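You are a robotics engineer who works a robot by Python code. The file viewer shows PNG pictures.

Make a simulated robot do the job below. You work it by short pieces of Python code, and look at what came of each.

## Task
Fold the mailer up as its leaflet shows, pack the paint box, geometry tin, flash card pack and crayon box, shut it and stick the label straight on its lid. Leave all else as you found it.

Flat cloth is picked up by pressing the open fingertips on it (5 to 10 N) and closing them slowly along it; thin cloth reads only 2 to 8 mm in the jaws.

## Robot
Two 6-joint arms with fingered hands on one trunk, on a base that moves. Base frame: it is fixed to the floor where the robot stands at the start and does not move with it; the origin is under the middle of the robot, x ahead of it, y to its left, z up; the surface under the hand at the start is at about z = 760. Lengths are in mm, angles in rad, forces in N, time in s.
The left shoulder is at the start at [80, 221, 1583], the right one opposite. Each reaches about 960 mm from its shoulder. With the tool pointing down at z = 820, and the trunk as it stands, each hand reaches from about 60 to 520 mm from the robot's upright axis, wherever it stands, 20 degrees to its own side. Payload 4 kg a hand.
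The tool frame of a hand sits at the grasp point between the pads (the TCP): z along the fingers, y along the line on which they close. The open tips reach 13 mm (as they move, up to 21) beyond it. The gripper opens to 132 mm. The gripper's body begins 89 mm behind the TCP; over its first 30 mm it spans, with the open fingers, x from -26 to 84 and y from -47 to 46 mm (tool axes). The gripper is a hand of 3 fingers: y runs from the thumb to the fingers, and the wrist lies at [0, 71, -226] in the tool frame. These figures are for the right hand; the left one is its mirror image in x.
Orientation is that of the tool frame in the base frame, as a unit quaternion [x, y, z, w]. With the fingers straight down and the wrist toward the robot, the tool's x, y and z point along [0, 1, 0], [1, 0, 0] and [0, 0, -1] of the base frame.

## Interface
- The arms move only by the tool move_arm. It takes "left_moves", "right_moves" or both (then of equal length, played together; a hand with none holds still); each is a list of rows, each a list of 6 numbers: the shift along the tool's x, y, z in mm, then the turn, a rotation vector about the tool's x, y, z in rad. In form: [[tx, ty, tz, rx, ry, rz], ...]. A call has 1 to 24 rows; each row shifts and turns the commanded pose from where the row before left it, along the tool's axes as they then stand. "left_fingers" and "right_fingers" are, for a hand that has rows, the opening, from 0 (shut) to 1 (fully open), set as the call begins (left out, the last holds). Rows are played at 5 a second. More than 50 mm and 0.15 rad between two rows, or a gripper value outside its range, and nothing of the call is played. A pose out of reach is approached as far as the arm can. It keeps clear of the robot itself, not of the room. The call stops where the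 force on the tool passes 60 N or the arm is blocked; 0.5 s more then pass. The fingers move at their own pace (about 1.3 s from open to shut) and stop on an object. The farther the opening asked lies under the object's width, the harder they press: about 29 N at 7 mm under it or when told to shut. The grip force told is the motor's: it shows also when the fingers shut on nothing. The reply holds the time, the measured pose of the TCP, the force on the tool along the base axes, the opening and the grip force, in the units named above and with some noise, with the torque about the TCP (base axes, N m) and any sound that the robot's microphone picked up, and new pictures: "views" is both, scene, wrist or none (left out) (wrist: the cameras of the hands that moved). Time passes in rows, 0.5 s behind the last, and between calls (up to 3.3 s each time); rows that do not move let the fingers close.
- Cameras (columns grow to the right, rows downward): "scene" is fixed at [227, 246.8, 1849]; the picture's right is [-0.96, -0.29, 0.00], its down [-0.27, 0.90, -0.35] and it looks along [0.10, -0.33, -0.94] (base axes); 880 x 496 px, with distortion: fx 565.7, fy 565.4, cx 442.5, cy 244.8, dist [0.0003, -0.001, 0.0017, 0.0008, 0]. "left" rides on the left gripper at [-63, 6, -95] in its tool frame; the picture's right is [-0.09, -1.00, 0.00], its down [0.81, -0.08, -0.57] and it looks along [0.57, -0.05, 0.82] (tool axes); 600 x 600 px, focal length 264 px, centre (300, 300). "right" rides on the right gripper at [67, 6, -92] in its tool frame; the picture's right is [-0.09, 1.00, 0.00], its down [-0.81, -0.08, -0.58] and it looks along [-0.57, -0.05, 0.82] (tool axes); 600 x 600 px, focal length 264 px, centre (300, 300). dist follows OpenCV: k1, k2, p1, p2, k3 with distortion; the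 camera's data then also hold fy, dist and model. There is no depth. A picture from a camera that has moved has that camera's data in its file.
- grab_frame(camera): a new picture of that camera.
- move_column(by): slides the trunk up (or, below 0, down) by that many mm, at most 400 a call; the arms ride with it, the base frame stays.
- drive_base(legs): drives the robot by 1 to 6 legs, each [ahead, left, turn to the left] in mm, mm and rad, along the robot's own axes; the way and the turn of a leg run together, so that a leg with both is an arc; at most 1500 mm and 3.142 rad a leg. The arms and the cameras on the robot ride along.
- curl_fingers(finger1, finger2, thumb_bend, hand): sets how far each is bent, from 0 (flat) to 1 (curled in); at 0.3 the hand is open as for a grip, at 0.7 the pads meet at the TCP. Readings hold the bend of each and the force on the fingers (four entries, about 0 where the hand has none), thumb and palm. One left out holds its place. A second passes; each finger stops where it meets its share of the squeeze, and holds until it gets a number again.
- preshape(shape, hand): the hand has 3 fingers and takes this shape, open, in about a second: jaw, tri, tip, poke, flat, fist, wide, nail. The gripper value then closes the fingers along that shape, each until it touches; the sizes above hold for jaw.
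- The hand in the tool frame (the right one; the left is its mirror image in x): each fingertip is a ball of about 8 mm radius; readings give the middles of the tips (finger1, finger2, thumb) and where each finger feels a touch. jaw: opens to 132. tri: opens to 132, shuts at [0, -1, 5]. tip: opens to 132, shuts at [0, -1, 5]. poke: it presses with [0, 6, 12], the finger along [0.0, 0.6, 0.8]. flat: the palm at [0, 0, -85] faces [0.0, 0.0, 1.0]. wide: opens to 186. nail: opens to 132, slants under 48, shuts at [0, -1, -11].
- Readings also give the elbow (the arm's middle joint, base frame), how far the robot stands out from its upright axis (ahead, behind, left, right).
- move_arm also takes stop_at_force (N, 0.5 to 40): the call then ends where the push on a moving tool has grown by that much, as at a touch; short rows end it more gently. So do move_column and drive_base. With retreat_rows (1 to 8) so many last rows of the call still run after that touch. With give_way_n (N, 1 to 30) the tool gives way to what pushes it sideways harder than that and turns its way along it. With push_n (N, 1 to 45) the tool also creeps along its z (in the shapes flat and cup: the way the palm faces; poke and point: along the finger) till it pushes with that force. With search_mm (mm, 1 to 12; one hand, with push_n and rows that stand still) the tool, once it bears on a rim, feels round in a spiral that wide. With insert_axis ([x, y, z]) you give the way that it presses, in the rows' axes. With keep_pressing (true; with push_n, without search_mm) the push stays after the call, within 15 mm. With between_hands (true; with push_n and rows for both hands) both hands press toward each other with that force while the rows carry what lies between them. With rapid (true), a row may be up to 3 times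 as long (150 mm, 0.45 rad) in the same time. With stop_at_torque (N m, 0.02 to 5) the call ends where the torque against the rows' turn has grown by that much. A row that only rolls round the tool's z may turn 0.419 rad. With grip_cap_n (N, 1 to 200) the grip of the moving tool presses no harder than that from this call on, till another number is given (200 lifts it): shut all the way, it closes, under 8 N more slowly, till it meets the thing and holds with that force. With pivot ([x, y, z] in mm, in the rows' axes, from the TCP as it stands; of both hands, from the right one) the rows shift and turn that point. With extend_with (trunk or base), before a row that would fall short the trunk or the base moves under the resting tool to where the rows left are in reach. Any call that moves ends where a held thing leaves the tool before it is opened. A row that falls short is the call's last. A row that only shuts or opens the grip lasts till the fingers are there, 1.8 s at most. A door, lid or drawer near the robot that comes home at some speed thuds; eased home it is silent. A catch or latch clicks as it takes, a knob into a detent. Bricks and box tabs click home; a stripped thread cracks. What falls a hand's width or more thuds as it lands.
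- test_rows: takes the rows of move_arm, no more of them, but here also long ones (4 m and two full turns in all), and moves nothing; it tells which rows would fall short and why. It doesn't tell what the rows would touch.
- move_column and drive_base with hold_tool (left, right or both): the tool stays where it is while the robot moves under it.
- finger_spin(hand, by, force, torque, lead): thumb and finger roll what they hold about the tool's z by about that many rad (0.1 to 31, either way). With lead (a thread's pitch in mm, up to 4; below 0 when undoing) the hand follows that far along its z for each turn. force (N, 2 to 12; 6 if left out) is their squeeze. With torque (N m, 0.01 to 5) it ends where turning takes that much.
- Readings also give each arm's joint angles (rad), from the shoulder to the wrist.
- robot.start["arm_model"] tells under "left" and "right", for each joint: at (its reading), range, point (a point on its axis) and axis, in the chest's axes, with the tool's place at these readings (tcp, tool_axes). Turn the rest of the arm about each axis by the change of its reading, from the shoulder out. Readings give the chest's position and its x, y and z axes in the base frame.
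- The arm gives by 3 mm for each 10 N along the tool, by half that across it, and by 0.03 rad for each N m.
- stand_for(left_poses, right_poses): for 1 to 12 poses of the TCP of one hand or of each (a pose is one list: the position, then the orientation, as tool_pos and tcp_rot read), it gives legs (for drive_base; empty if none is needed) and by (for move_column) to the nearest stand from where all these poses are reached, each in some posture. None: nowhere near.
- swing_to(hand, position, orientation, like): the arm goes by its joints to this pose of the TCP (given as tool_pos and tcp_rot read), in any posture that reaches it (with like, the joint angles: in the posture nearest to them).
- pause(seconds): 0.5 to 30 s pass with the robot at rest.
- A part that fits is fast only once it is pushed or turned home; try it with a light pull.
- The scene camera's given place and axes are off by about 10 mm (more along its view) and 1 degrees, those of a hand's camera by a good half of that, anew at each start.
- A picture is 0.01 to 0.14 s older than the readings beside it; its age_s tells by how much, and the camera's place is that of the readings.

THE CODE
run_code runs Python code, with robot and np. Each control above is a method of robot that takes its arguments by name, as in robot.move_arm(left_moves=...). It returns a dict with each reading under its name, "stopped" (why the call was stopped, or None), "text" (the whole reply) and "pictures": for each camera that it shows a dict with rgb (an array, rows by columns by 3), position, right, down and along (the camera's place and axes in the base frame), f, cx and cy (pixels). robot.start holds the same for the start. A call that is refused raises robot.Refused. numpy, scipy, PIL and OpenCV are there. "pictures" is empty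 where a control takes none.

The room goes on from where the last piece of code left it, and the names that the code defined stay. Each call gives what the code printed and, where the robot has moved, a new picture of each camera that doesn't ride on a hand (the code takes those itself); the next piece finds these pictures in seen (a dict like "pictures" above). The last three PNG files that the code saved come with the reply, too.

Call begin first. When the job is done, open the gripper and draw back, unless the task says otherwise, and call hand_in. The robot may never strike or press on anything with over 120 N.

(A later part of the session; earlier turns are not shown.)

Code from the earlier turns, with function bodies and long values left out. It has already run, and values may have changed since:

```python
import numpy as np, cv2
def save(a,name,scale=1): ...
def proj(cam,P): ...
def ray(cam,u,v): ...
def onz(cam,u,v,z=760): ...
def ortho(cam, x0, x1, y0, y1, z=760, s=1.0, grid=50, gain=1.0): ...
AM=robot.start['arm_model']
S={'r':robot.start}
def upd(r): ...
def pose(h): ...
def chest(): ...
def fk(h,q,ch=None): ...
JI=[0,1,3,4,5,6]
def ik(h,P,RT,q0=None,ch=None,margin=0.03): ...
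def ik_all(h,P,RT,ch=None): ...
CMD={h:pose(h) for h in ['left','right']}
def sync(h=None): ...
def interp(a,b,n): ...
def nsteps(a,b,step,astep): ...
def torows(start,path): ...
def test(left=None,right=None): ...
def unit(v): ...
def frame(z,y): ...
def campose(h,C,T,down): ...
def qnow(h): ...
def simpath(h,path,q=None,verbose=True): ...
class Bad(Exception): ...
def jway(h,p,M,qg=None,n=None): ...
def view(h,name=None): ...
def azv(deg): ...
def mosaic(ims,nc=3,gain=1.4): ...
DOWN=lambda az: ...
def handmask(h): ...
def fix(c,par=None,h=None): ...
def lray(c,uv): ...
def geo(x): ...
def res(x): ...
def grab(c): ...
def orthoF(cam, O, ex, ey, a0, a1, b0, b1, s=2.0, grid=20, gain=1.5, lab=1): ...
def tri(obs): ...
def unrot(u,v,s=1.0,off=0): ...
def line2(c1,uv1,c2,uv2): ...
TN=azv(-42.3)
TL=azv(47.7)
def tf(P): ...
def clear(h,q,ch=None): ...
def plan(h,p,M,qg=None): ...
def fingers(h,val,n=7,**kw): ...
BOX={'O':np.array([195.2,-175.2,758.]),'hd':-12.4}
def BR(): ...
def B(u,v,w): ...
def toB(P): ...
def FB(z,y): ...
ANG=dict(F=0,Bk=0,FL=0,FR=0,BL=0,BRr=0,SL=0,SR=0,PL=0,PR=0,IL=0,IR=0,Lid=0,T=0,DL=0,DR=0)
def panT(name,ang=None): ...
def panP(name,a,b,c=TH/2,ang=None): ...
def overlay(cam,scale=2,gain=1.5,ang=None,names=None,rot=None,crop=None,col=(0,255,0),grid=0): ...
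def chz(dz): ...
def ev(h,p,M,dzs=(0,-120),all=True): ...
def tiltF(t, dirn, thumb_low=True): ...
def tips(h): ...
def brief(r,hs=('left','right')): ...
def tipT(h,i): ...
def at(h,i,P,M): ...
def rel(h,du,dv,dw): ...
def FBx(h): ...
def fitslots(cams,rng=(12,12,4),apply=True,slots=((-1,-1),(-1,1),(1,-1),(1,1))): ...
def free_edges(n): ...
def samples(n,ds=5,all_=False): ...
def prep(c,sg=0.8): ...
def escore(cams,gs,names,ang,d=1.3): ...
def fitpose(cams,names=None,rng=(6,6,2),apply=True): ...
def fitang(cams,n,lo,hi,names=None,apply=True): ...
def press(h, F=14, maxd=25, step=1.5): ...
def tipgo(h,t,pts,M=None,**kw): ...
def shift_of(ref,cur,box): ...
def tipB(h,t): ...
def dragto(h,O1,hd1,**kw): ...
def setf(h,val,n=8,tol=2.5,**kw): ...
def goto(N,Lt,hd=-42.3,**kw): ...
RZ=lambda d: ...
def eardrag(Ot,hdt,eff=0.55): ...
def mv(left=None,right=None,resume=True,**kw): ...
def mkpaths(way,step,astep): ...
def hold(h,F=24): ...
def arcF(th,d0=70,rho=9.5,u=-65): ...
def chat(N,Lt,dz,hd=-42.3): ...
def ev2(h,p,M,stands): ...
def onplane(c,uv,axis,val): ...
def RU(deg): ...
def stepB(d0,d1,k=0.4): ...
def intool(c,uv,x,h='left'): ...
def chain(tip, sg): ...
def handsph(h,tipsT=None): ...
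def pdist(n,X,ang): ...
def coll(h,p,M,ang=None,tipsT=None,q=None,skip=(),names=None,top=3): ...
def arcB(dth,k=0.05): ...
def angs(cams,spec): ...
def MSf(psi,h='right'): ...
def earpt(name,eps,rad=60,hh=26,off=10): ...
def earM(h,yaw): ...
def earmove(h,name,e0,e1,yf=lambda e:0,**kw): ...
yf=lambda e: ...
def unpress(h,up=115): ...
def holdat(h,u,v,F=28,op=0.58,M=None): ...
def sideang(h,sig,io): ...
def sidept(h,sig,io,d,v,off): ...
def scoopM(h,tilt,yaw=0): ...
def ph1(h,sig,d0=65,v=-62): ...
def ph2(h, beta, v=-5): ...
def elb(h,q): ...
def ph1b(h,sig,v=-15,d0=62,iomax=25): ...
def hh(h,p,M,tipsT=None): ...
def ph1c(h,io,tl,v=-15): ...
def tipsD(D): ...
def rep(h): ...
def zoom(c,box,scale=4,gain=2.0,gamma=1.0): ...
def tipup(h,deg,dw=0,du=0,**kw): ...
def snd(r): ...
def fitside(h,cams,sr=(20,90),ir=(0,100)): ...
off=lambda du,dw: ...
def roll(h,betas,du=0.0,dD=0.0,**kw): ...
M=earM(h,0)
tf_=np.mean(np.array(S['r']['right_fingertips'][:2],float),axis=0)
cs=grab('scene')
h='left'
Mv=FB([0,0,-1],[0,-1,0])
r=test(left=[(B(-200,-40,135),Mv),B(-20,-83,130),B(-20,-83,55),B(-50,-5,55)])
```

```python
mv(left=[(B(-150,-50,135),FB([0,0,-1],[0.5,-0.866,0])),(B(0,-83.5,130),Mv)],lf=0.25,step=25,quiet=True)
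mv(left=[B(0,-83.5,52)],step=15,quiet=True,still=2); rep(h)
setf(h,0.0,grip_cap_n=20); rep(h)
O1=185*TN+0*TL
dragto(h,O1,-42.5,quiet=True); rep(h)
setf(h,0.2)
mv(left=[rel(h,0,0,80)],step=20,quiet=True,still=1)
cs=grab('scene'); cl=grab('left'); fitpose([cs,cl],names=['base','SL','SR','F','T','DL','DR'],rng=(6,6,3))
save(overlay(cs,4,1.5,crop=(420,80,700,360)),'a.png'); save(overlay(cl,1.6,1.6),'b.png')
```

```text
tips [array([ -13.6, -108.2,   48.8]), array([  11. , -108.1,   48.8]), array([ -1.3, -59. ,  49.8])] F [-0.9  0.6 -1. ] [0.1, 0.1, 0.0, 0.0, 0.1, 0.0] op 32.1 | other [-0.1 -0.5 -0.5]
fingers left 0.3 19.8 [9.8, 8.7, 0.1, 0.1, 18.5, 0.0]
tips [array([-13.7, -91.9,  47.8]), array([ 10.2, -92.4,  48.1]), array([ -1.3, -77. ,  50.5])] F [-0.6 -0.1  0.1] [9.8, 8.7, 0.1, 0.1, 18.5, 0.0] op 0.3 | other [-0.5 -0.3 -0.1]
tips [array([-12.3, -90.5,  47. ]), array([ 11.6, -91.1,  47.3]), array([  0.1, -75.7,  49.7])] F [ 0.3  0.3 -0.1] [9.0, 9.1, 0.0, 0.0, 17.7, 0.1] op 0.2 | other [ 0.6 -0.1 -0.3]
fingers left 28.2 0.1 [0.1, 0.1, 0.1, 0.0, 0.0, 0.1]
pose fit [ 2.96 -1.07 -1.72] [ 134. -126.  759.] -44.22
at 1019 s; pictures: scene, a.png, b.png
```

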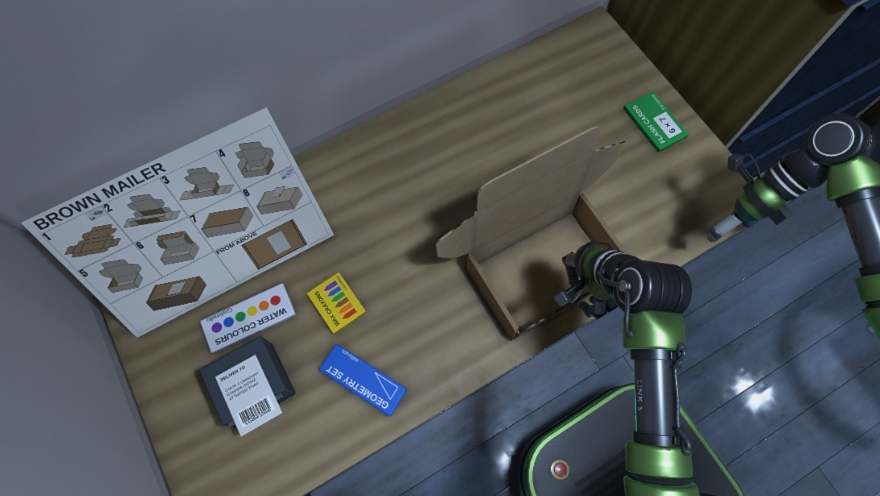

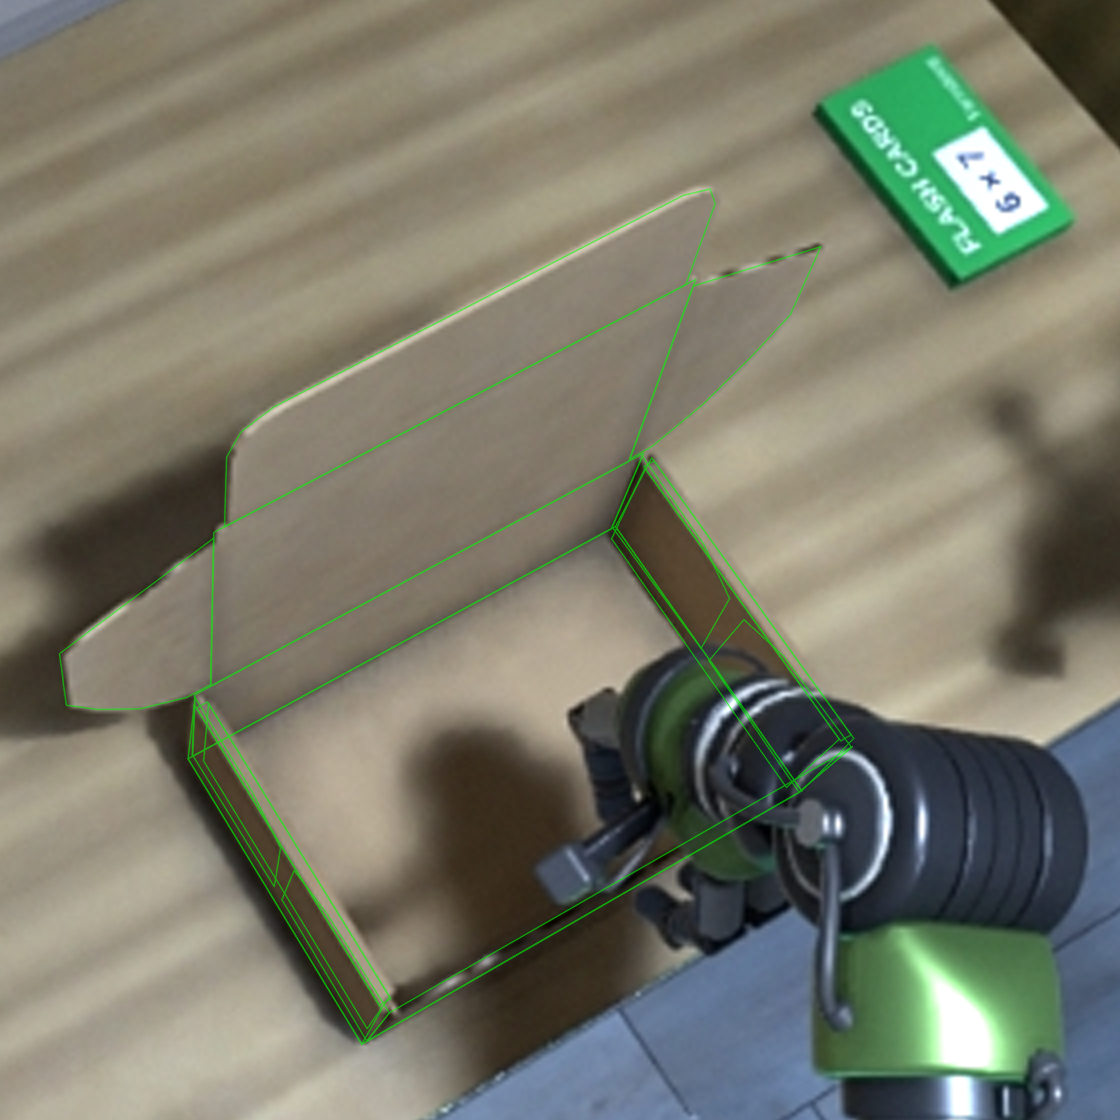

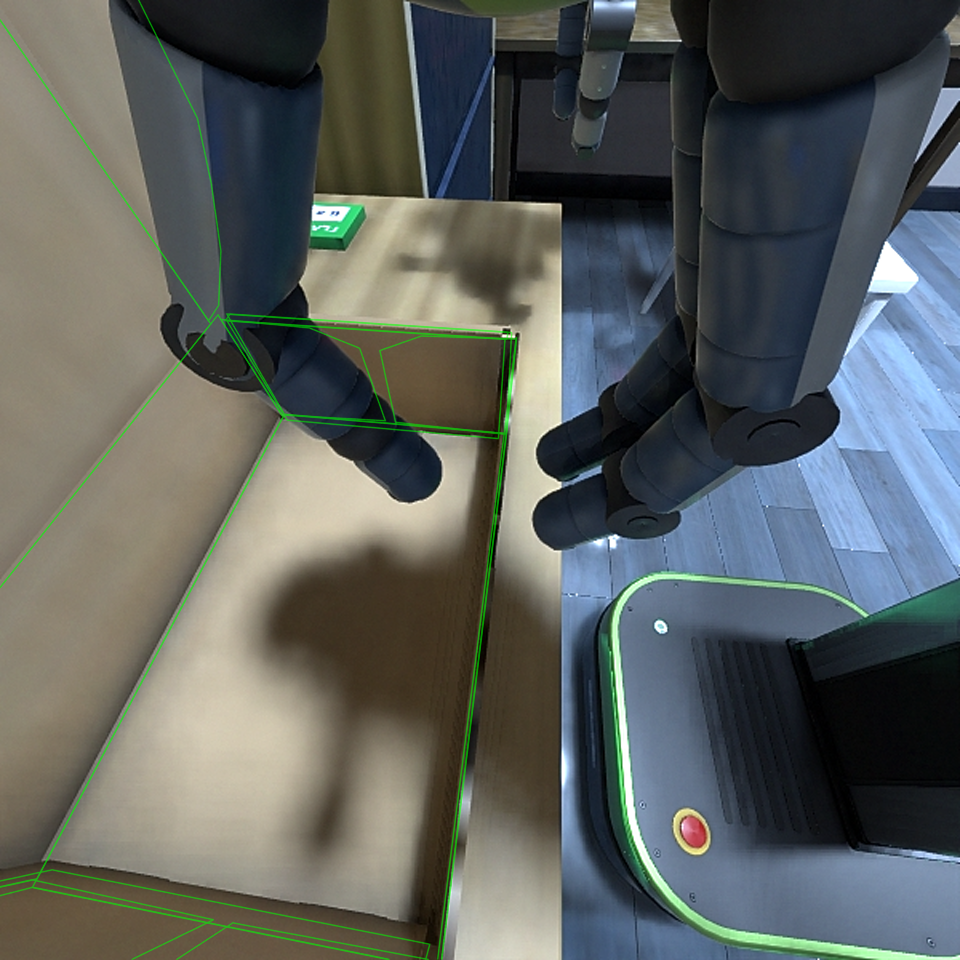

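```python
def orthoT(cam,N0,N1,L0,L1,z,s=2.0,gain=1.3,grid=50):
    # picture with N up, L to the left
    Ls=np.arange(L1,L0,-1/s); Ns=np.arange(N1,N0,-1/s)
    LL,NN=np.meshgrid(Ls,Ns); P=NN[...,None]*TN+LL[...,None]*TL; P[...,2]=z
    uv=proj(cam,P.reshape(-1,3)).reshape(P.shape[0],P.shape[1],2).astype(np.float32)
    im=cv2.remap(np.clip(cam['rgb']*float(gain),0,255).astype(np.uint8),uv[...,0],uv[...,1],cv2.INTER_CUBIC)
    im[((P-cam['position'])@cam['along'])<10]=0
    if grid:
        ov=im.copy()
        for l in range(int(np.ceil(L0/grid))*grid,int(L1)+1,grid):
            x=int(round((L1-l)*s)); cv2.line(ov,(x,0),(x,im.shape[0]),(0,255,0),1); cv2.putText(im,str(l),(x+2,12),0,0.45,(255,0,0),1)
        for n in range(int(np.ceil(N0/grid))*grid,int(N1)+1,grid):
            y=int(round((N1-n)*s)); cv2.line(ov,(0,y),(im.shape[1],y),(0,255,0),1); cv2.putText(im,str(n),(2,y-2),0,0.45,(255,0,0),1)
        im=cv2.addWeighted(ov,0.25,im,0.75,0)
    return im
save(orthoT(cs,40,540,220,740,774,2.2,1.1),'a.png'); save(orthoT(cs,230,490,-560,-280,772,3,1.1),'b.png'); save(orthoT(cs,140,400,440,720,838,3,1.0),'c.png')
```

```text
at 1019 s; pictures: a.png, b.png, c.png
```

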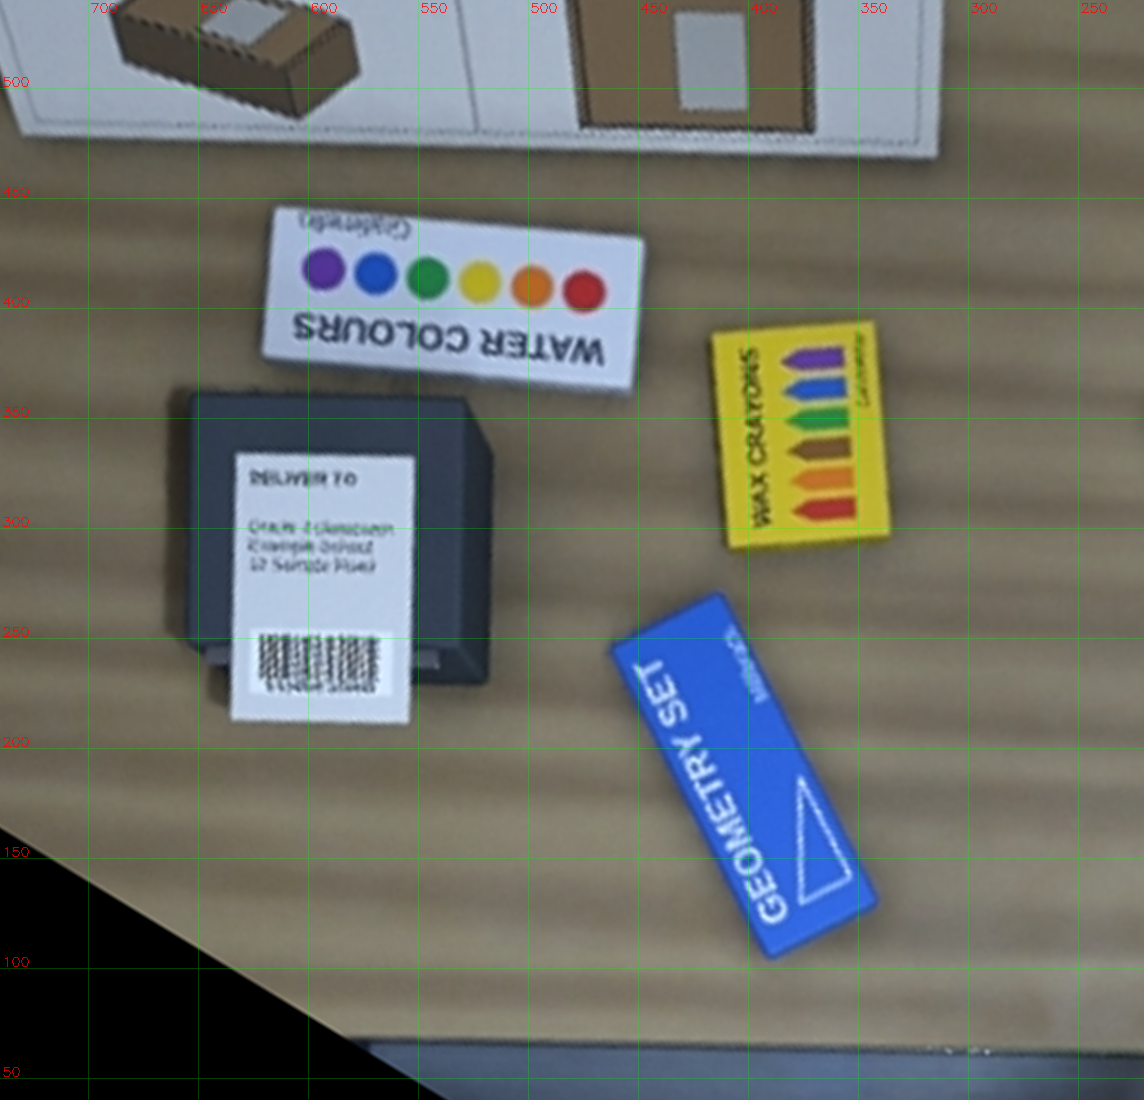

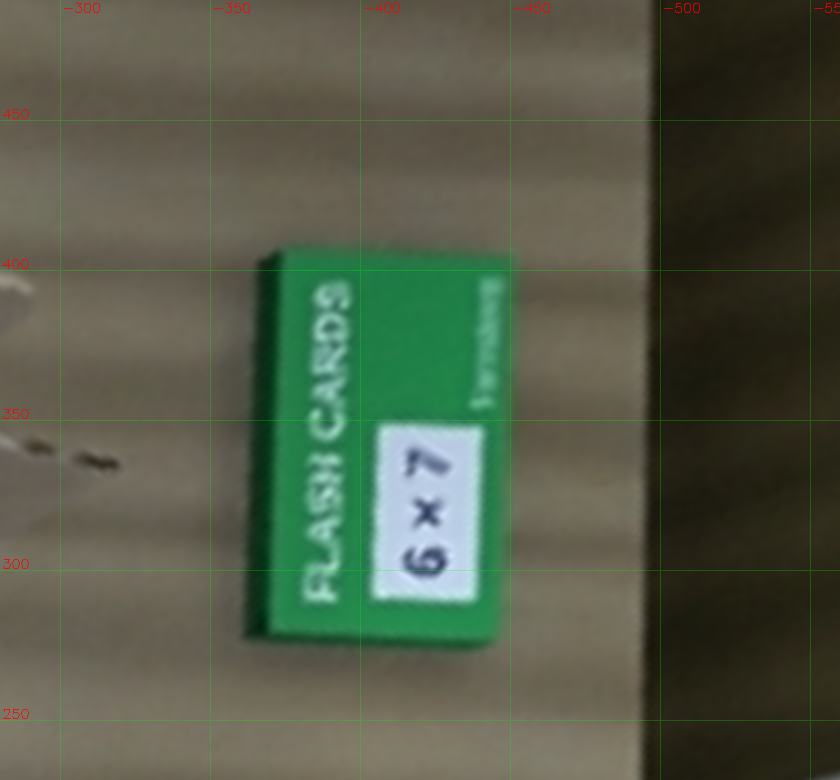

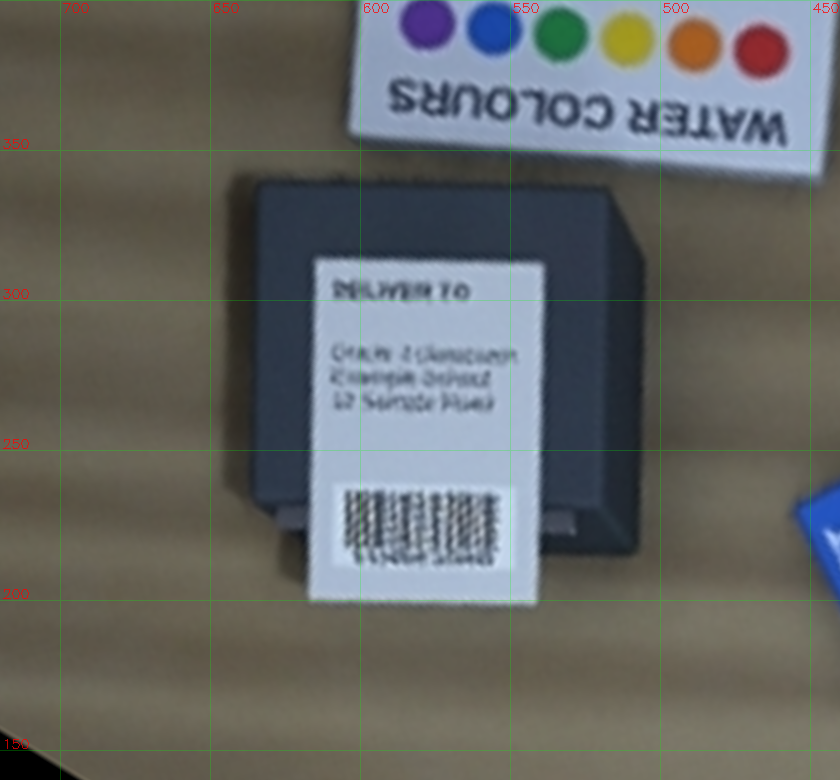

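```python
def TP(N,L,z): p=N*TN+L*TL; return np.array([p[0],p[1],z])
def MT(a): # tool down, y at a degrees left of the table's depth direction
    return frame(np.array([0,0,-1.]),azv(-42.3+a))
IT={'paint':dict(N=404.4,L=533.9,a=-5.0,W=69,Ln=169,top=774),'tin':dict(N=187.2,L=401.4,a=-63.0,W=56,Ln=160,top=775),
    'cray':dict(N=342.6,L=375.8,a=-85.6,W=74,Ln=98,top=772),'cards':dict(N=342,L=-410.4,a=87.3,W=78,Ln=129,top=772)}
stands=[(-250,100,-100),(-250,100,-200),(-200,150,-100),(-200,150,-200)]
ev2('left',TP(401,494,772),MT(-5),stands)
ev2('left',TP(401,494,900),MT(-5),stands)
ev2('left',TP(187,401,772),MT(-63),stands)
ev2('left',TP(187,401,900),MT(-63),stands)
ev2('left',TP(343,376,772),MT(-86),stands)
ev2('left',B(0,0,14),FB([0,0,-1],[0,-1,0]),stands)
ev2('left',B(0,-10,140),FB([0,0,-1],[0,-1,0]),stands)
```

```text
left [-504.  200.   13.] (-250, 100, -100) []
left [-504.  200.   13.] (-250, 100, -200) []
left [-504.  200.   13.] (-200, 150, -100) []
left [-504.  200.   13.] (-200, 150, -200) [([0.2, 0.82, 0.37, -0.19, -1.87, -0.27], -2, [373.0, 279.0])]
left [-504.  200.  141.] (-250, 100, -100) []
left [-504.  200.  141.] (-250, 100, -200) []
left [-504.  200.  141.] (-200, 150, -100) []
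left [-504.  200.  141.] (-200, 150, -200) []
left [-404.  -10.   13.] (-250, 100, -100) [([0.04, 0.08, 1.26, -0.63, -1.65, -1.09], 69, [145.0, 223.0])]
left [-404.  -10.   13.] (-250, 100, -200) [([0.04, 0.03, 1.62, -0.67, -1.9, -1.28], 69, [126.0, 223.0])]
left [-404.  -10.   13.] (-200, 150, -100) [([-0.09, -0.06, 1.41, -0.58, -1.74, -0.99], 69, [95.0, 219.0])]
left [-404.  -10.   13.] (-200, 150, -200) [([-0.09, -0.11, 1.76, -0.63, -1.98, -1.17], 68, [75.0, 221.0])]
left [-404.  -10.  141.] (-250, 100, -100) [([0.04, 0.03, 1.7, -0.68, -1.96, -1.34], 197, [126.0, 223.0])]
left [-404.  -10.  141.] (-250, 100, -200) []
left [-404.  -10.  141.] (-200, 150, -100) []
left [-404.  -10.  141.] (-200, 150, -200) []
left [-384.  146.   13.] (-250, 100, -100) [([-0.03, 0.57, 0.51, -0.74, -1.26, -1.18], 69, [313.0, 214.0])]
left [-384.  146.   13.] (-250, 100, -200) [([-0.03, 0.4, 1.11, -0.69, -1.59, -1.46], 69, [259.0, 215.0])]
left [-384.  146.   13.] (-200, 150, -100) [([-0.14, 0.35, 0.89, -0.69, -1.44, -1.2], 69, [240.0, 198.0])]
left [-384.  146.   13.] (-200, 150, -200) [([-0.14, 0.26, 1.32, -0.69, -1.71, -1.42], 69, [209.0, 202.0])]
left [ 0.  0. 14.] (-250, 100, -100) [([-0.84, 0.19, 1.12, -0.64, -0.89, -2.03], 70, [150.0, 139.0])]
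left [ 0.  0. 14.] (-250, 100, -200) [([-0.84, 0.13, 1.5, -0.53, -1.16, -2.23], 70, [135.0, 156.0])]
left [ 0.  0. 14.] (-200, 150, -100) [([-1.01, 0.22, 1.07, -0.69, -0.98, -1.87], 70, [142.0, 119.0])]
left [ 0.  0. 14.] (-200, 150, -200) [([-1.01, 0.16, 1.46, -0.59, -1.24, -2.08], 70, [129.0, 139.0])]
left [  0. -10. 140.] (-250, 100, -100) [([-0.86, 0.11, 1.6, -0.52, -1.24, -2.26], 196, [129.0, 161.0])]
left [  0. -10. 140.] (-250, 100, -200) [([-0.86, 0.15, 1.84, -0.49, -1.49, -2.4], 196, [140.0, 148.0])]
left [  0. -10. 140.] (-200, 150, -100) [([-1.02, 0.14, 1.56, -0.59, -1.32, -2.11], 196, [124.0, 144.0])]
left [  0. -10. 140.] (-200, 150, -200) [([-1.02, 0.18, 1.8, -0.57, -1.55, -2.27], 196, [132.0, 131.0])]
at 1019 s; pictures: none, as the robot has not moved
```

```python
stands=[(-215,90,-160),(-215,90,-200),(-190,110,-130),(-190,110,-170)]
ev2('left',TP(400,484,772),MT(175),stands)
ev2('left',TP(400,484,880),MT(175),stands)
ev2('left',TP(187,401,772),MT(-63),stands)
ev2('left',TP(187,401,850),MT(-63),stands)
ev2('left',TP(343,376,772),MT(-86),stands)
ev2('left',TP(343,376,850),MT(-86),stands)
ev2('left',B(0,0,14),FB([0,0,-1],[0,-1,0]),stands)
ev2('left',B(0,-10,140),FB([0,0,-1],[0,-1,0]),stands)
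print(S['r']['stands out'])
# base outline from the scene picture
for uv in [(650,385),(527,445),(560,415),(700,440),(735,495)]: print(tf(onz(cs,*uv,250)))
```

```text
left [-494.  200.   13.] (-215, 90, -160) [([0.37, 0.36, 1.05, 0.4, -0.81, 2.5], -1, [235.0, 281.0])]
left [-494.  200.   13.] (-215, 90, -200) [([0.37, 0.34, 1.21, 0.36, -0.93, 2.56], -1, [226.0, 278.0])]
left [-494.  200.   13.] (-190, 110, -130) [([0.35, 0.29, 1.07, 0.41, -0.75, 2.5], -1, [213.0, 269.0])]
left [-494.  200.   13.] (-190, 110, -170) [([0.35, 0.26, 1.24, 0.36, -0.88, 2.56], -1, [202.0, 265.0])]
left [-494.  200.  121.] (-215, 90, -160) [([0.37, 0.33, 1.42, 0.32, -1.12, 2.64], 32, [224.0, 277.0])]
left [-494.  200.  121.] (-215, 90, -200) [([0.37, 0.34, 1.52, 0.3, -1.23, 2.68], 32, [229.0, 279.0])]
left [-494.  200.  121.] (-190, 110, -130) [([0.35, 0.24, 1.46, 0.31, -1.07, 2.65], 32, [196.0, 263.0])]
left [-494.  200.  121.] (-190, 110, -170) [([0.35, 0.25, 1.56, 0.3, -1.18, 2.68], 32, [199.0, 264.0])]
left [-404.  -10.   13.] (-215, 90, -160) [([0.08, -0.06, 1.59, -0.65, -1.79, -1.24], 69, [95.0, 222.0])]
left [-404.  -10.   13.] (-215, 90, -200) [([0.08, -0.07, 1.72, -0.67, -1.88, -1.31], 69, [91.0, 221.0])]
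left [-404.  -10.   13.] (-190, 110, -130) [([0.02, -0.11, 1.55, -0.63, -1.75, -1.14], 69, [74.0, 220.0])]
left [-404.  -10.   13.] (-190, 110, -170) [([0.02, -0.13, 1.69, -0.65, -1.85, -1.21], 69, [67.0, 220.0])]
left [-404.  -10.   91.] (-215, 90, -160) [([0.08, -0.06, 1.82, -0.7, -1.97, -1.39], 147, [92.0, 222.0])]
left [-404.  -10.   91.] (-215, 90, -200) []
left [-404.  -10.   91.] (-190, 110, -130) [([0.02, -0.13, 1.81, -0.67, -1.94, -1.29], 147, [65.0, 220.0])]
left [-404.  -10.   91.] (-190, 110, -170) []
left [-384.  146.   13.] (-215, 90, -160) [([-0.01, 0.31, 1.13, -0.7, -1.52, -1.43], 69, [229.0, 219.0])]
left [-384.  146.   13.] (-215, 90, -200) [([-0.01, 0.29, 1.28, -0.7, -1.62, -1.51], 69, [221.0, 219.0])]
left [-384.  146.   13.] (-190, 110, -130) [([-0.05, 0.26, 1.11, -0.69, -1.5, -1.35], 69, [210.0, 213.0])]
left [-384.  146.   13.] (-190, 110, -170) [([-0.05, 0.23, 1.27, -0.69, -1.6, -1.43], 69, [200.0, 214.0])]
left [-384.  146.   91.] (-215, 90, -160) [([-0.01, 0.28, 1.4, -0.7, -1.71, -1.58], 143, [219.0, 219.0])]
left [-384.  146.   91.] (-215, 90, -200) [([-0.01, 0.29, 1.51, -0.72, -1.79, -1.66], 143, [221.0, 219.0])]
left [-384.  146.   91.] (-190, 110, -130) [([-0.05, 0.22, 1.4, -0.7, -1.69, -1.51], 143, [195.0, 214.0])]
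left [-384.  146.   91.] (-190, 110, -170) [([-0.05, 0.22, 1.52, -0.71, -1.78, -1.58], 143, [195.0, 214.0])]
left [ 0.  0. 14.] (-215, 90, -160) [([-0.89, 0.06, 1.47, -0.58, -1.1, -2.13], 70, [115.0, 174.0])]
left [ 0.  0. 14.] (-215, 90, -200) [([-0.89, 0.05, 1.6, -0.55, -1.2, -2.2], 70, [113.0, 177.0])]
left [ 0.  0. 14.] (-190, 110, -130) [([-0.97, 0.08, 1.35, -0.63, -1.07, -1.99], 70, [115.0, 165.0])]
left [ 0.  0. 14.] (-190, 110, -170) [([-0.97, 0.06, 1.5, -0.6, -1.17, -2.07], 70, [111.0, 171.0])]
left [  0. -10. 140.] (-215, 90, -160) [([-0.91, 0.05, 1.84, -0.52, -1.42, -2.31], 196, [112.0, 176.0])]
left [  0. -10. 140.] (-215, 90, -200) [([-0.91, 0.08, 1.93, -0.52, -1.52, -2.37], 196, [119.0, 167.0])]
left [  0. -10. 140.] (-190, 110, -130) [([-0.99, 0.04, 1.77, -0.56, -1.39, -2.2], 196, [107.0, 176.0])]
left [  0. -10. 140.] (-190, 110, -170) [([-0.99, 0.06, 1.86, -0.55, -1.49, -2.26], 196, [111.0, 170.0])]
[501.0, 290.0, 319.0, 395.0]
[-143. -230.]
[-96. 144.]
[-79.  26.]
[-323. -253.]
[-471. -242.]
at 1019 s; pictures: none, as the robot has not moved
```

```python
def jq(x): q=np.zeros(7); q[JI]=x; return q
def showq(h,x,ch=None):
    p,M,pts=fk(h,jq(x),ch); print(h,'N,L,z',tf(p),round(p[2]),'z axis',(np.array([TN@M[:,2],TL@M[:,2],M[2,2]])).round(2),'y',(np.array([TN@M[:,1],TL@M[:,1],M[2,1]])).round(2),'elb',elb(h,jq(x)),'clear',clear(h,jq(x),ch)); return p,M
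print(qnow('left')[JI].round(2),qnow('right')[JI].round(2))
ch2=chat(-215,90,-160)
xr=[0.75,-0.3,2.05,0.0,-1.5,0.0]; showq('right',xr); showq('right',xr,ch2)
xl=[0.15,-0.1,1.95,0.15,-1.45,2.6]; showq('left',xl); showq('left',xl,ch2)
def jpath(h,xs):
    q0,_,_=ik(h,*CMD[h],qnow(h),margin=0.0); w=[]
    for x in xs:
        q1=jq(x); n=max(2,int(np.abs(q1-q0).max()/0.1))
        w+=[fk(h,q0+(q1-q0)*k/n)[:2] for k in range(1,n+1)]; q0=q1
    return w
def report(h,w,k=5,tipsT=None):
    qs=simpath(h,w)
    for (p_,M_),q_ in list(zip(w,qs))[::k]+[(w[-1],qs[-1])]: print(tf(p_),round(p_[2]),coll(h,p_,M_,q=q_,top=1,tipsT=tipsT),round(clear(h,q_)[0]),clear(h,q_)[1],elb(h,q_))
wr=jpath('right',[xr]); report('right',wr)
wl=jpath('left',[[0.15,-0.1,1.95,-0.1,-1.45,-2.3],xl]); report('left',wl)
```

```text
[-0.59 -0.11  1.82 -0.4  -1.14 -2.5 ] [ 0.35 -0.12  1.85  0.7  -1.93  1.4 ]
right N,L,z [  43. -532.] 947 z axis [ 0.59 -0.55 -0.58] y [ 0.43 -0.4   0.81] elb [  23. -170.] clear (np.float64(122.44121408147913), 'cabinet6')
right N,L,z [ 164. -411.] 890 z axis [ 0.6  -0.55 -0.58] y [ 0.43 -0.4   0.81] elb [  23. -170.] clear (np.float64(72.53108763359266), 'cabinet6')
left N,L,z [ 92. 255.] 928 z axis [-0.23  0.17 -0.96] y [-0.9   0.34  0.27] elb [ 78. 220.] clear (np.float64(220.21134566889214), 'table4')
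left N,L,z [211. 376.] 870 z axis [-0.22  0.17 -0.96] y [-0.9   0.34  0.27] elb [ 78. 220.] clear (np.float64(162.80908740549182), 'table4')
[  65. -312.] 896 [(124, 'table', 'th_9')] 158 cabinet2 [  68. -217.]
[  79. -411.] 902 [(118, 'table', 'th_9')] 116 cabinet6 [  47. -204.]
[  64. -495.] 929 [(134, 'table', 'th_9')] 110 cabinet6 [  30. -184.]
[  43. -532.] 947 [(204, 'table', 'f2_9')] 122 cabinet6 [  23. -170.]
[110.  30.] 895 [(41, 'F', 'f1_9')] 192 table4 [ 78. 220.]
[120. 174.] 925 [(80, 'PL', 'f2_9')] 215 table4 [ 78. 220.]
[148. 182.] 945 [(100, 'PL', 'f1_9')] 223 table5 [ 78. 220.]
[190. 179.] 964 [(71, 'DL', 'f2_9')] 227 table5 [ 78. 220.]
[225. 197.] 983 [(42, 'DL', 'f2_9')] 232 table4 [ 78. 220.]
[245. 230.] 995 [(46, 'DL', 'f1_9')] 234 table4 [ 78. 220.]
[245. 270.] 998 [(84, 'DL', 'f1_9')] 235 table4 [ 78. 220.]
[226. 305.] 990 [(110, 'DL', 'cam')] 233 table4 [ 78. 220.]
[193. 324.] 973 [(118, 'DL', 'th_4')] 230 table4 [ 78. 220.]
[153. 322.] 954 [(123, 'DL', 'th_4')] 225 table4 [ 78. 220.]
[116. 297.] 937 [(126, 'DL', 'th_4')] 222 table4 [ 78. 220.]
[ 92. 255.] 928 [(126, 'DL', 'th_4')] 220 table4 [ 78. 220.]
[ 92. 255.] 928 [(126, 'DL', 'th_4')] 220 table4 [ 78. 220.]
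at 1019 s; pictures: none, as the robot has not moved
```

```python
xr=[0.85,-0.3,2.1,0.0,-1.0,0.0]; showq('right',xr); showq('right',xr,ch2)
xl=[0.25,-0.1,2.0,0.15,-1.45,2.6]; showq('left',xl); showq('left',xl,ch2)
wr=jpath('right',[xr]); report('right',wr)
wl=jpath('left',[[0.28,-0.1,1.95,-0.1,-1.45,-2.3],xl]); report('left',wl,k=8)
mv(right=wr,step=35,astep=0.13,quiet=True)
mv(left=wl,step=35,astep=0.13,quiet=True,still=1)
goto(-215,90)
r=upd(robot.move_column(by=-55)); sync(); brief(r); print(r['chest position'])
cl=grab('left'); save(overlay(cl,1.6,1.3),'b.png')
```

```text
right N,L,z [  63. -618.] 1066 z axis [ 0.66 -0.75 -0.07] y [ 0.05 -0.06  1.  ] elb [  29. -165.] clear (np.float64(128.2714972756046), 'cabinet6')
right N,L,z [ 184. -497.] 1009 z axis [ 0.66 -0.75 -0.07] y [ 0.05 -0.05  1.  ] elb [  29. -165.] clear (np.float64(17.91447039409055), 'cabinet6')
left N,L,z [ 92. 292.] 946 z axis [-0.19  0.16 -0.97] y [-0.94  0.25  0.23] elb [ 78. 221.] clear (np.float64(239.0931496025039), 'table4')
left N,L,z [211. 412.] 888 z axis [-0.19  0.16 -0.97] y [-0.94  0.25  0.23] elb [ 78. 221.] clear (np.float64(181.66713378820748), 'table4')
[  73. -317.] 898 [(125, 'table', 'th_9')] 157 cabinet2 [  68. -217.]
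[ 112. -455.] 929 [(142, 'table', 'th_9')] 87 cabinet6 [  48. -202.]
[  93. -574.] 1010 [(200, 'table', 'th_4')] 99 cabinet7 [  33. -181.]
[  63. -618.] 1066 [(254, 'table', 'th_7')] 128 cabinet6 [  29. -165.]
[112.  33.] 894 [(40, 'F', 'f1_9')] 191 table4 [ 78. 220.]
[120. 244.] 936 [(127, 'PL', 'f2_9')] 222 table4 [ 78. 221.]
[189. 235.] 968 [(78, 'DL', 'f2_9')] 230 table5 [ 78. 221.]
[234. 275.] 1000 [(83, 'DL', 'f1_9')] 240 table4 [ 78. 221.]
[232. 335.] 1010 [(132, 'DL', 'cam')] 245 table4 [ 78. 221.]
[187. 372.] 993 [(154, 'DL', 'th_4')] 244 table4 [ 78. 221.]
[128. 356.] 964 [(154, 'DL', 'th_4')] 240 table4 [ 78. 221.]
[ 92. 292.] 946 [(145, 'DL', 'th_4')] 239 table4 [ 78. 221.]
[ 92. 292.] 946 [(145, 'DL', 'th_4')] 239 table4 [ 78. 221.]
l B [-415.8   14.8  186.3] err [0. 0. 0.] F [ 0.5  0.1 -0.5] open 28.2 ff [0.0, 0.1, 0.1, 0.0, 0.0, 0.0] q [ 0.25 -0.11  2.01  0.15 -1.45  2.6 ]
r B [494.7  19.7 304.2] err [0. 0. 0.] F [ 0.4 -0.  -0.3] open 52.3 ff [0.0, 0.0, 0.0, 0.1, 0.1, 0.2] q [ 0.86 -0.3   2.09  0.01 -0.99 -0.01]
[-96.1, 212.6, -0.735] [-214.   93.]
l B [-418.2   15.5  131.6] err [0. 0. 0.] F [-0.2  0.2  0.6] open 28.2 ff [0.0, 0.0, 0.0, 0.0, 0.0, 0.1] q [ 0.25 -0.11  2.01  0.15 -1.45  2.6 ]
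r B [495.   19.7 251.3] err [0. 0. 0.] F [ 0.1 -0.1 -0.4] open 52.3 ff [0.0, 0.0, 0.0, 0.0, 0.1, 0.0] q [ 0.86 -0.3   2.09  0.01 -0.99 -0.01]
[-94.9, 209.2, 1427.2]
at 1042 s; pictures: scene, b.png
```

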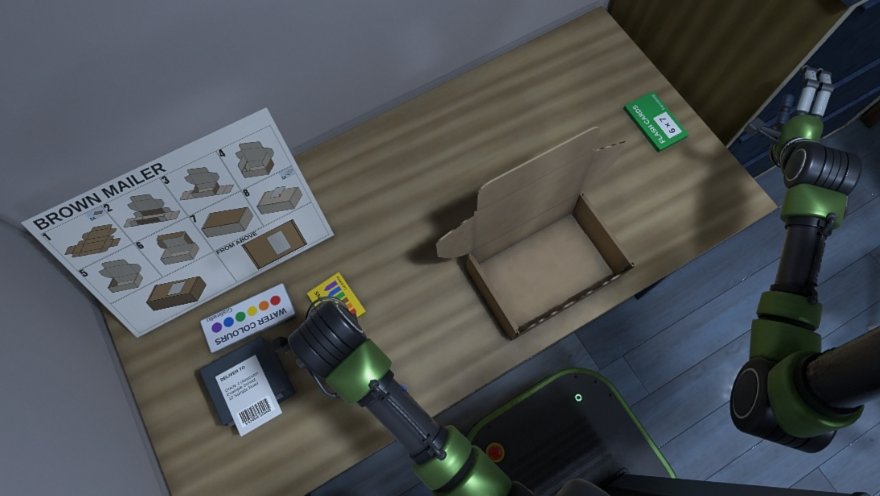

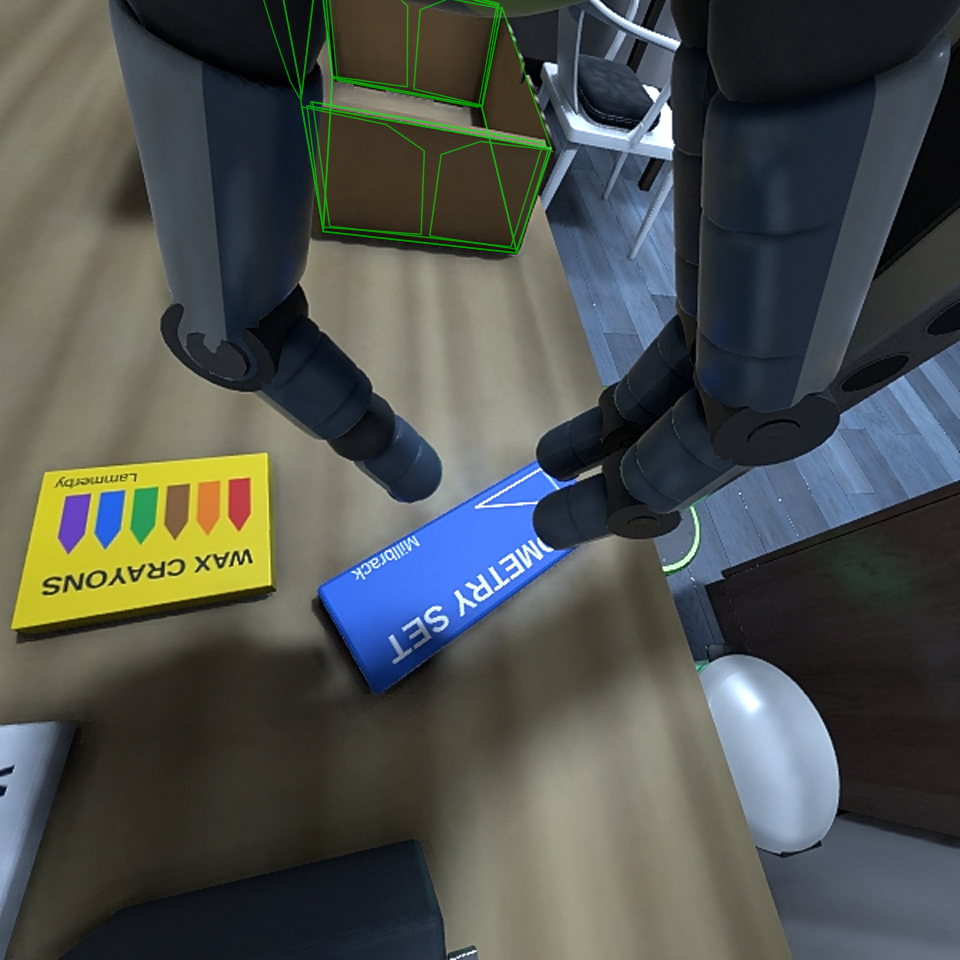

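```python
wr=jpath('right',[[1.1,-0.3,2.1,0.0,-1.3,0.0],[1.1,-0.3,2.05,0.0,-1.9,0.0]]); qs=simpath('right',wr)
cl_=[round(clear('right',q)[0]) for q in qs]; print(cl_, tf(wr[-1][0]), wr[-1][0][2], elb('right',qs[-1]))
assert min(cl_)>=15
r=test(right=wr[::2]+[wr[-1]])
assert 'every row' in r['text']
mv(right=wr,step=35,astep=0.13,quiet=True)
h='left'
mv(left=[(TP(385,470,885),MT(175))],lf=0.66,step=25,quiet=True,still=2)
cl=grab('left'); cs=grab('scene'); save(orthoT(cl,280,540,380,680,774,3,1.2,25),'a.png'); save(zoom(cl,(0,0,600,600),1.5,1.3),'b.png')
```

```text
[38, 74, 113, 118, 125, 134, 146, 150] [  14. -421.] 852.0438505437104 [  44. -155.]
every row is in reach
right fingertips at the last pose, as now bent (base frame): [[-268.0, -354.0, 864.0], [-292.0, -348.0, 863.0], [-264.0, -292.0, 828.0]]
at 1047 s; pictures: scene, a.png, b.png
```

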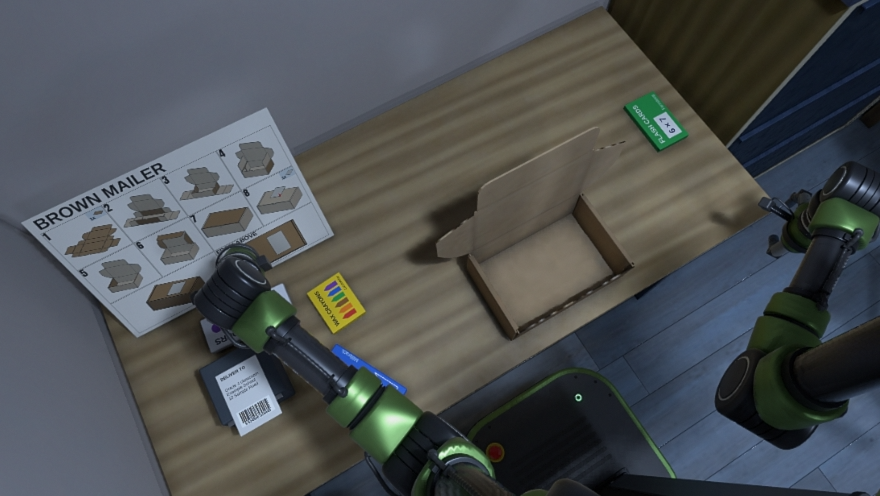

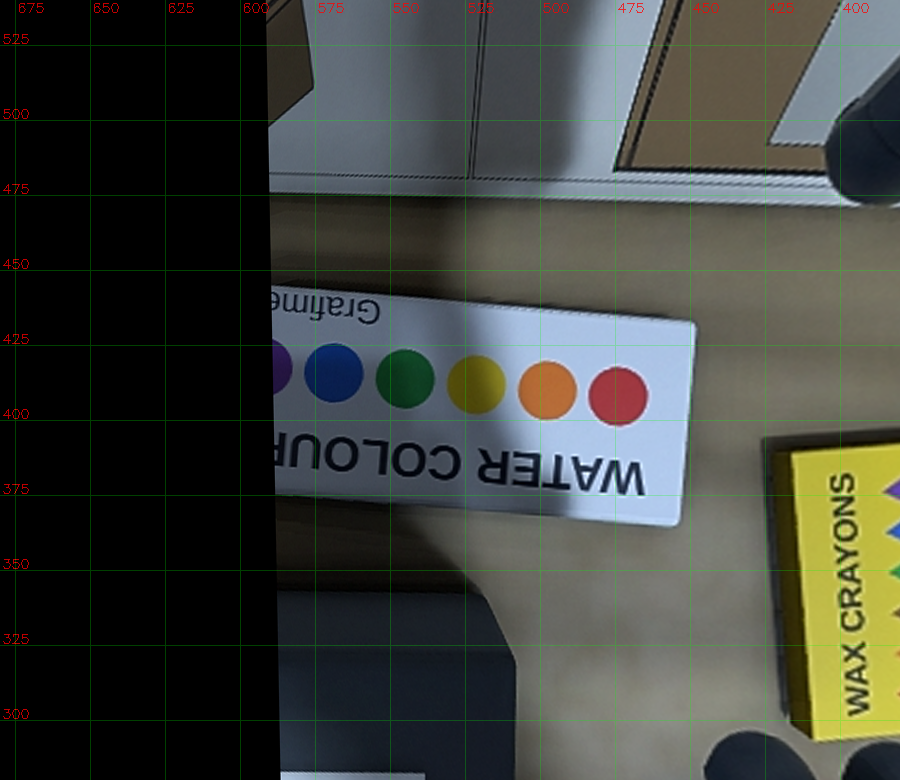

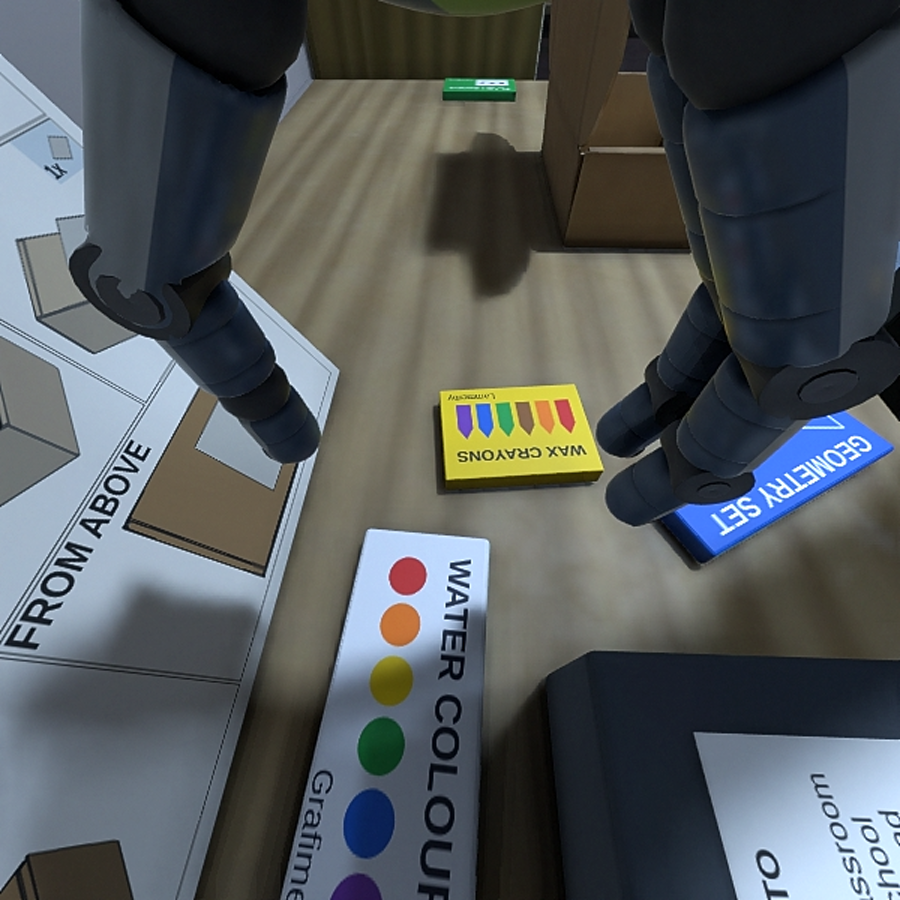

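```python
def Fb(h): return np.array(S['r'].get(h+'_mean force',S['r'][h+'_ft_force']),float)
def pick(h,N,L,a,W,zup=850,cap=22,gap=14):
    M=MT(a)
    mv(**{h:[(TP(N,L,max(zup,pose(h)[0][2]-60)),M)]},step=25,quiet=True); setf(h,(W+gap)/132,n=4)
    mv(**{h:[TP(N,L,800),TP(N,L,782)]},step=12,quiet=True,still=2); 
    print('pre',tf(pose(h)[0]),pose(h)[0][2].round(1),FBx(h).round(1),S['r'][h+'_finger forces'])
    assert max(S['r'][h+'_finger forces'])<1.0
    r=mv(**{h:[TP(N,L,770)]},step=1.5,quiet=True,stop_at_force=2.5,rs=False); sync(h)
    print('down',pose(h)[0][2].round(1),FBx(h).round(1),S['r'][h+'_finger forces'],S['r'][h+'_fingertips'])
    mv(**{h:[(TP(N,L,pose(h)[0][2]+1.0),M)]},quiet=True,still=1,rs=False)
    setf(h,0.0,n=6,grip_cap_n=cap); print('grip',FBx(h).round(1),S['r'][h+'_fingertips'],S['r'].get(h+'_touch'))
    z0=pose(h)[0][2]; sync(h)
    mv(**{h:[TP(N,L,z0+25)]},step=5,quiet=True,still=4); print('lifted',z0,Fb(h),S['r'][h+'_opening'],S['r'][h+'_finger forces'],S['r'][h+'_torque'])
    return z0
z0=pick('left',401,478,175,68)
cl=grab('left'); save(zoom(cl,(0,0,600,600),1.5,1.3),'b.png')
```

```text
fingers left 81.2 0.0 [0.1, 0.0, 0.0, 0.0, 0.1, 0.0]
pre [401. 478.] 781.9 [-0.7 -0.1 -0.4] [0.1, 0.1, 0.0, 0.0, 0.1, 0.0]
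l B [-488.1  201.2   14.7] err [-0.2  0.4  3.7] F [1.1 0.5 0. ] open 81.3 ff [0.3, 0.0, 0.0, 0.0, 0.0, 0.0] q [ 0.36  0.34  1.09  0.38 -0.82  2.52]
  >> ["stopped in row 8 (left hand): the force on the tool changed by as much as was asked; the commanded pose now lies on the row's line, as far along as the tool got"]
down 773.7 [1.1 0.5 0. ] [0.3, 0.0, 0.0, 0.0, 0.0, 0.0] [[-12.6, 49.0, 4.8], [11.9, 48.8, 5.5], [-0.2, -49.3, 4.5]]
fingers left 63.5 21.5 [11.3, 11.4, 0.1, 0.1, 22.8, 0.0]
grip [-0.3  0.6 -0.7] [[-12.1, 41.5, 4.5], [11.1, 41.1, 5.0], [-0.6, -39.9, 3.5]] [[-11.5, 35.4, 5.6], [12.4, 35.8, 5.8], [0.3, -34.7, 3.4]]
lifted 775.3 [ 0.16  0.08 -0.89] 63.5 [11.1, 11.9, 0.0, 0.0, 22.8, 0.1] [-0.05, 0.06, 0.0]
at 1060 s; pictures: scene, b.png
```

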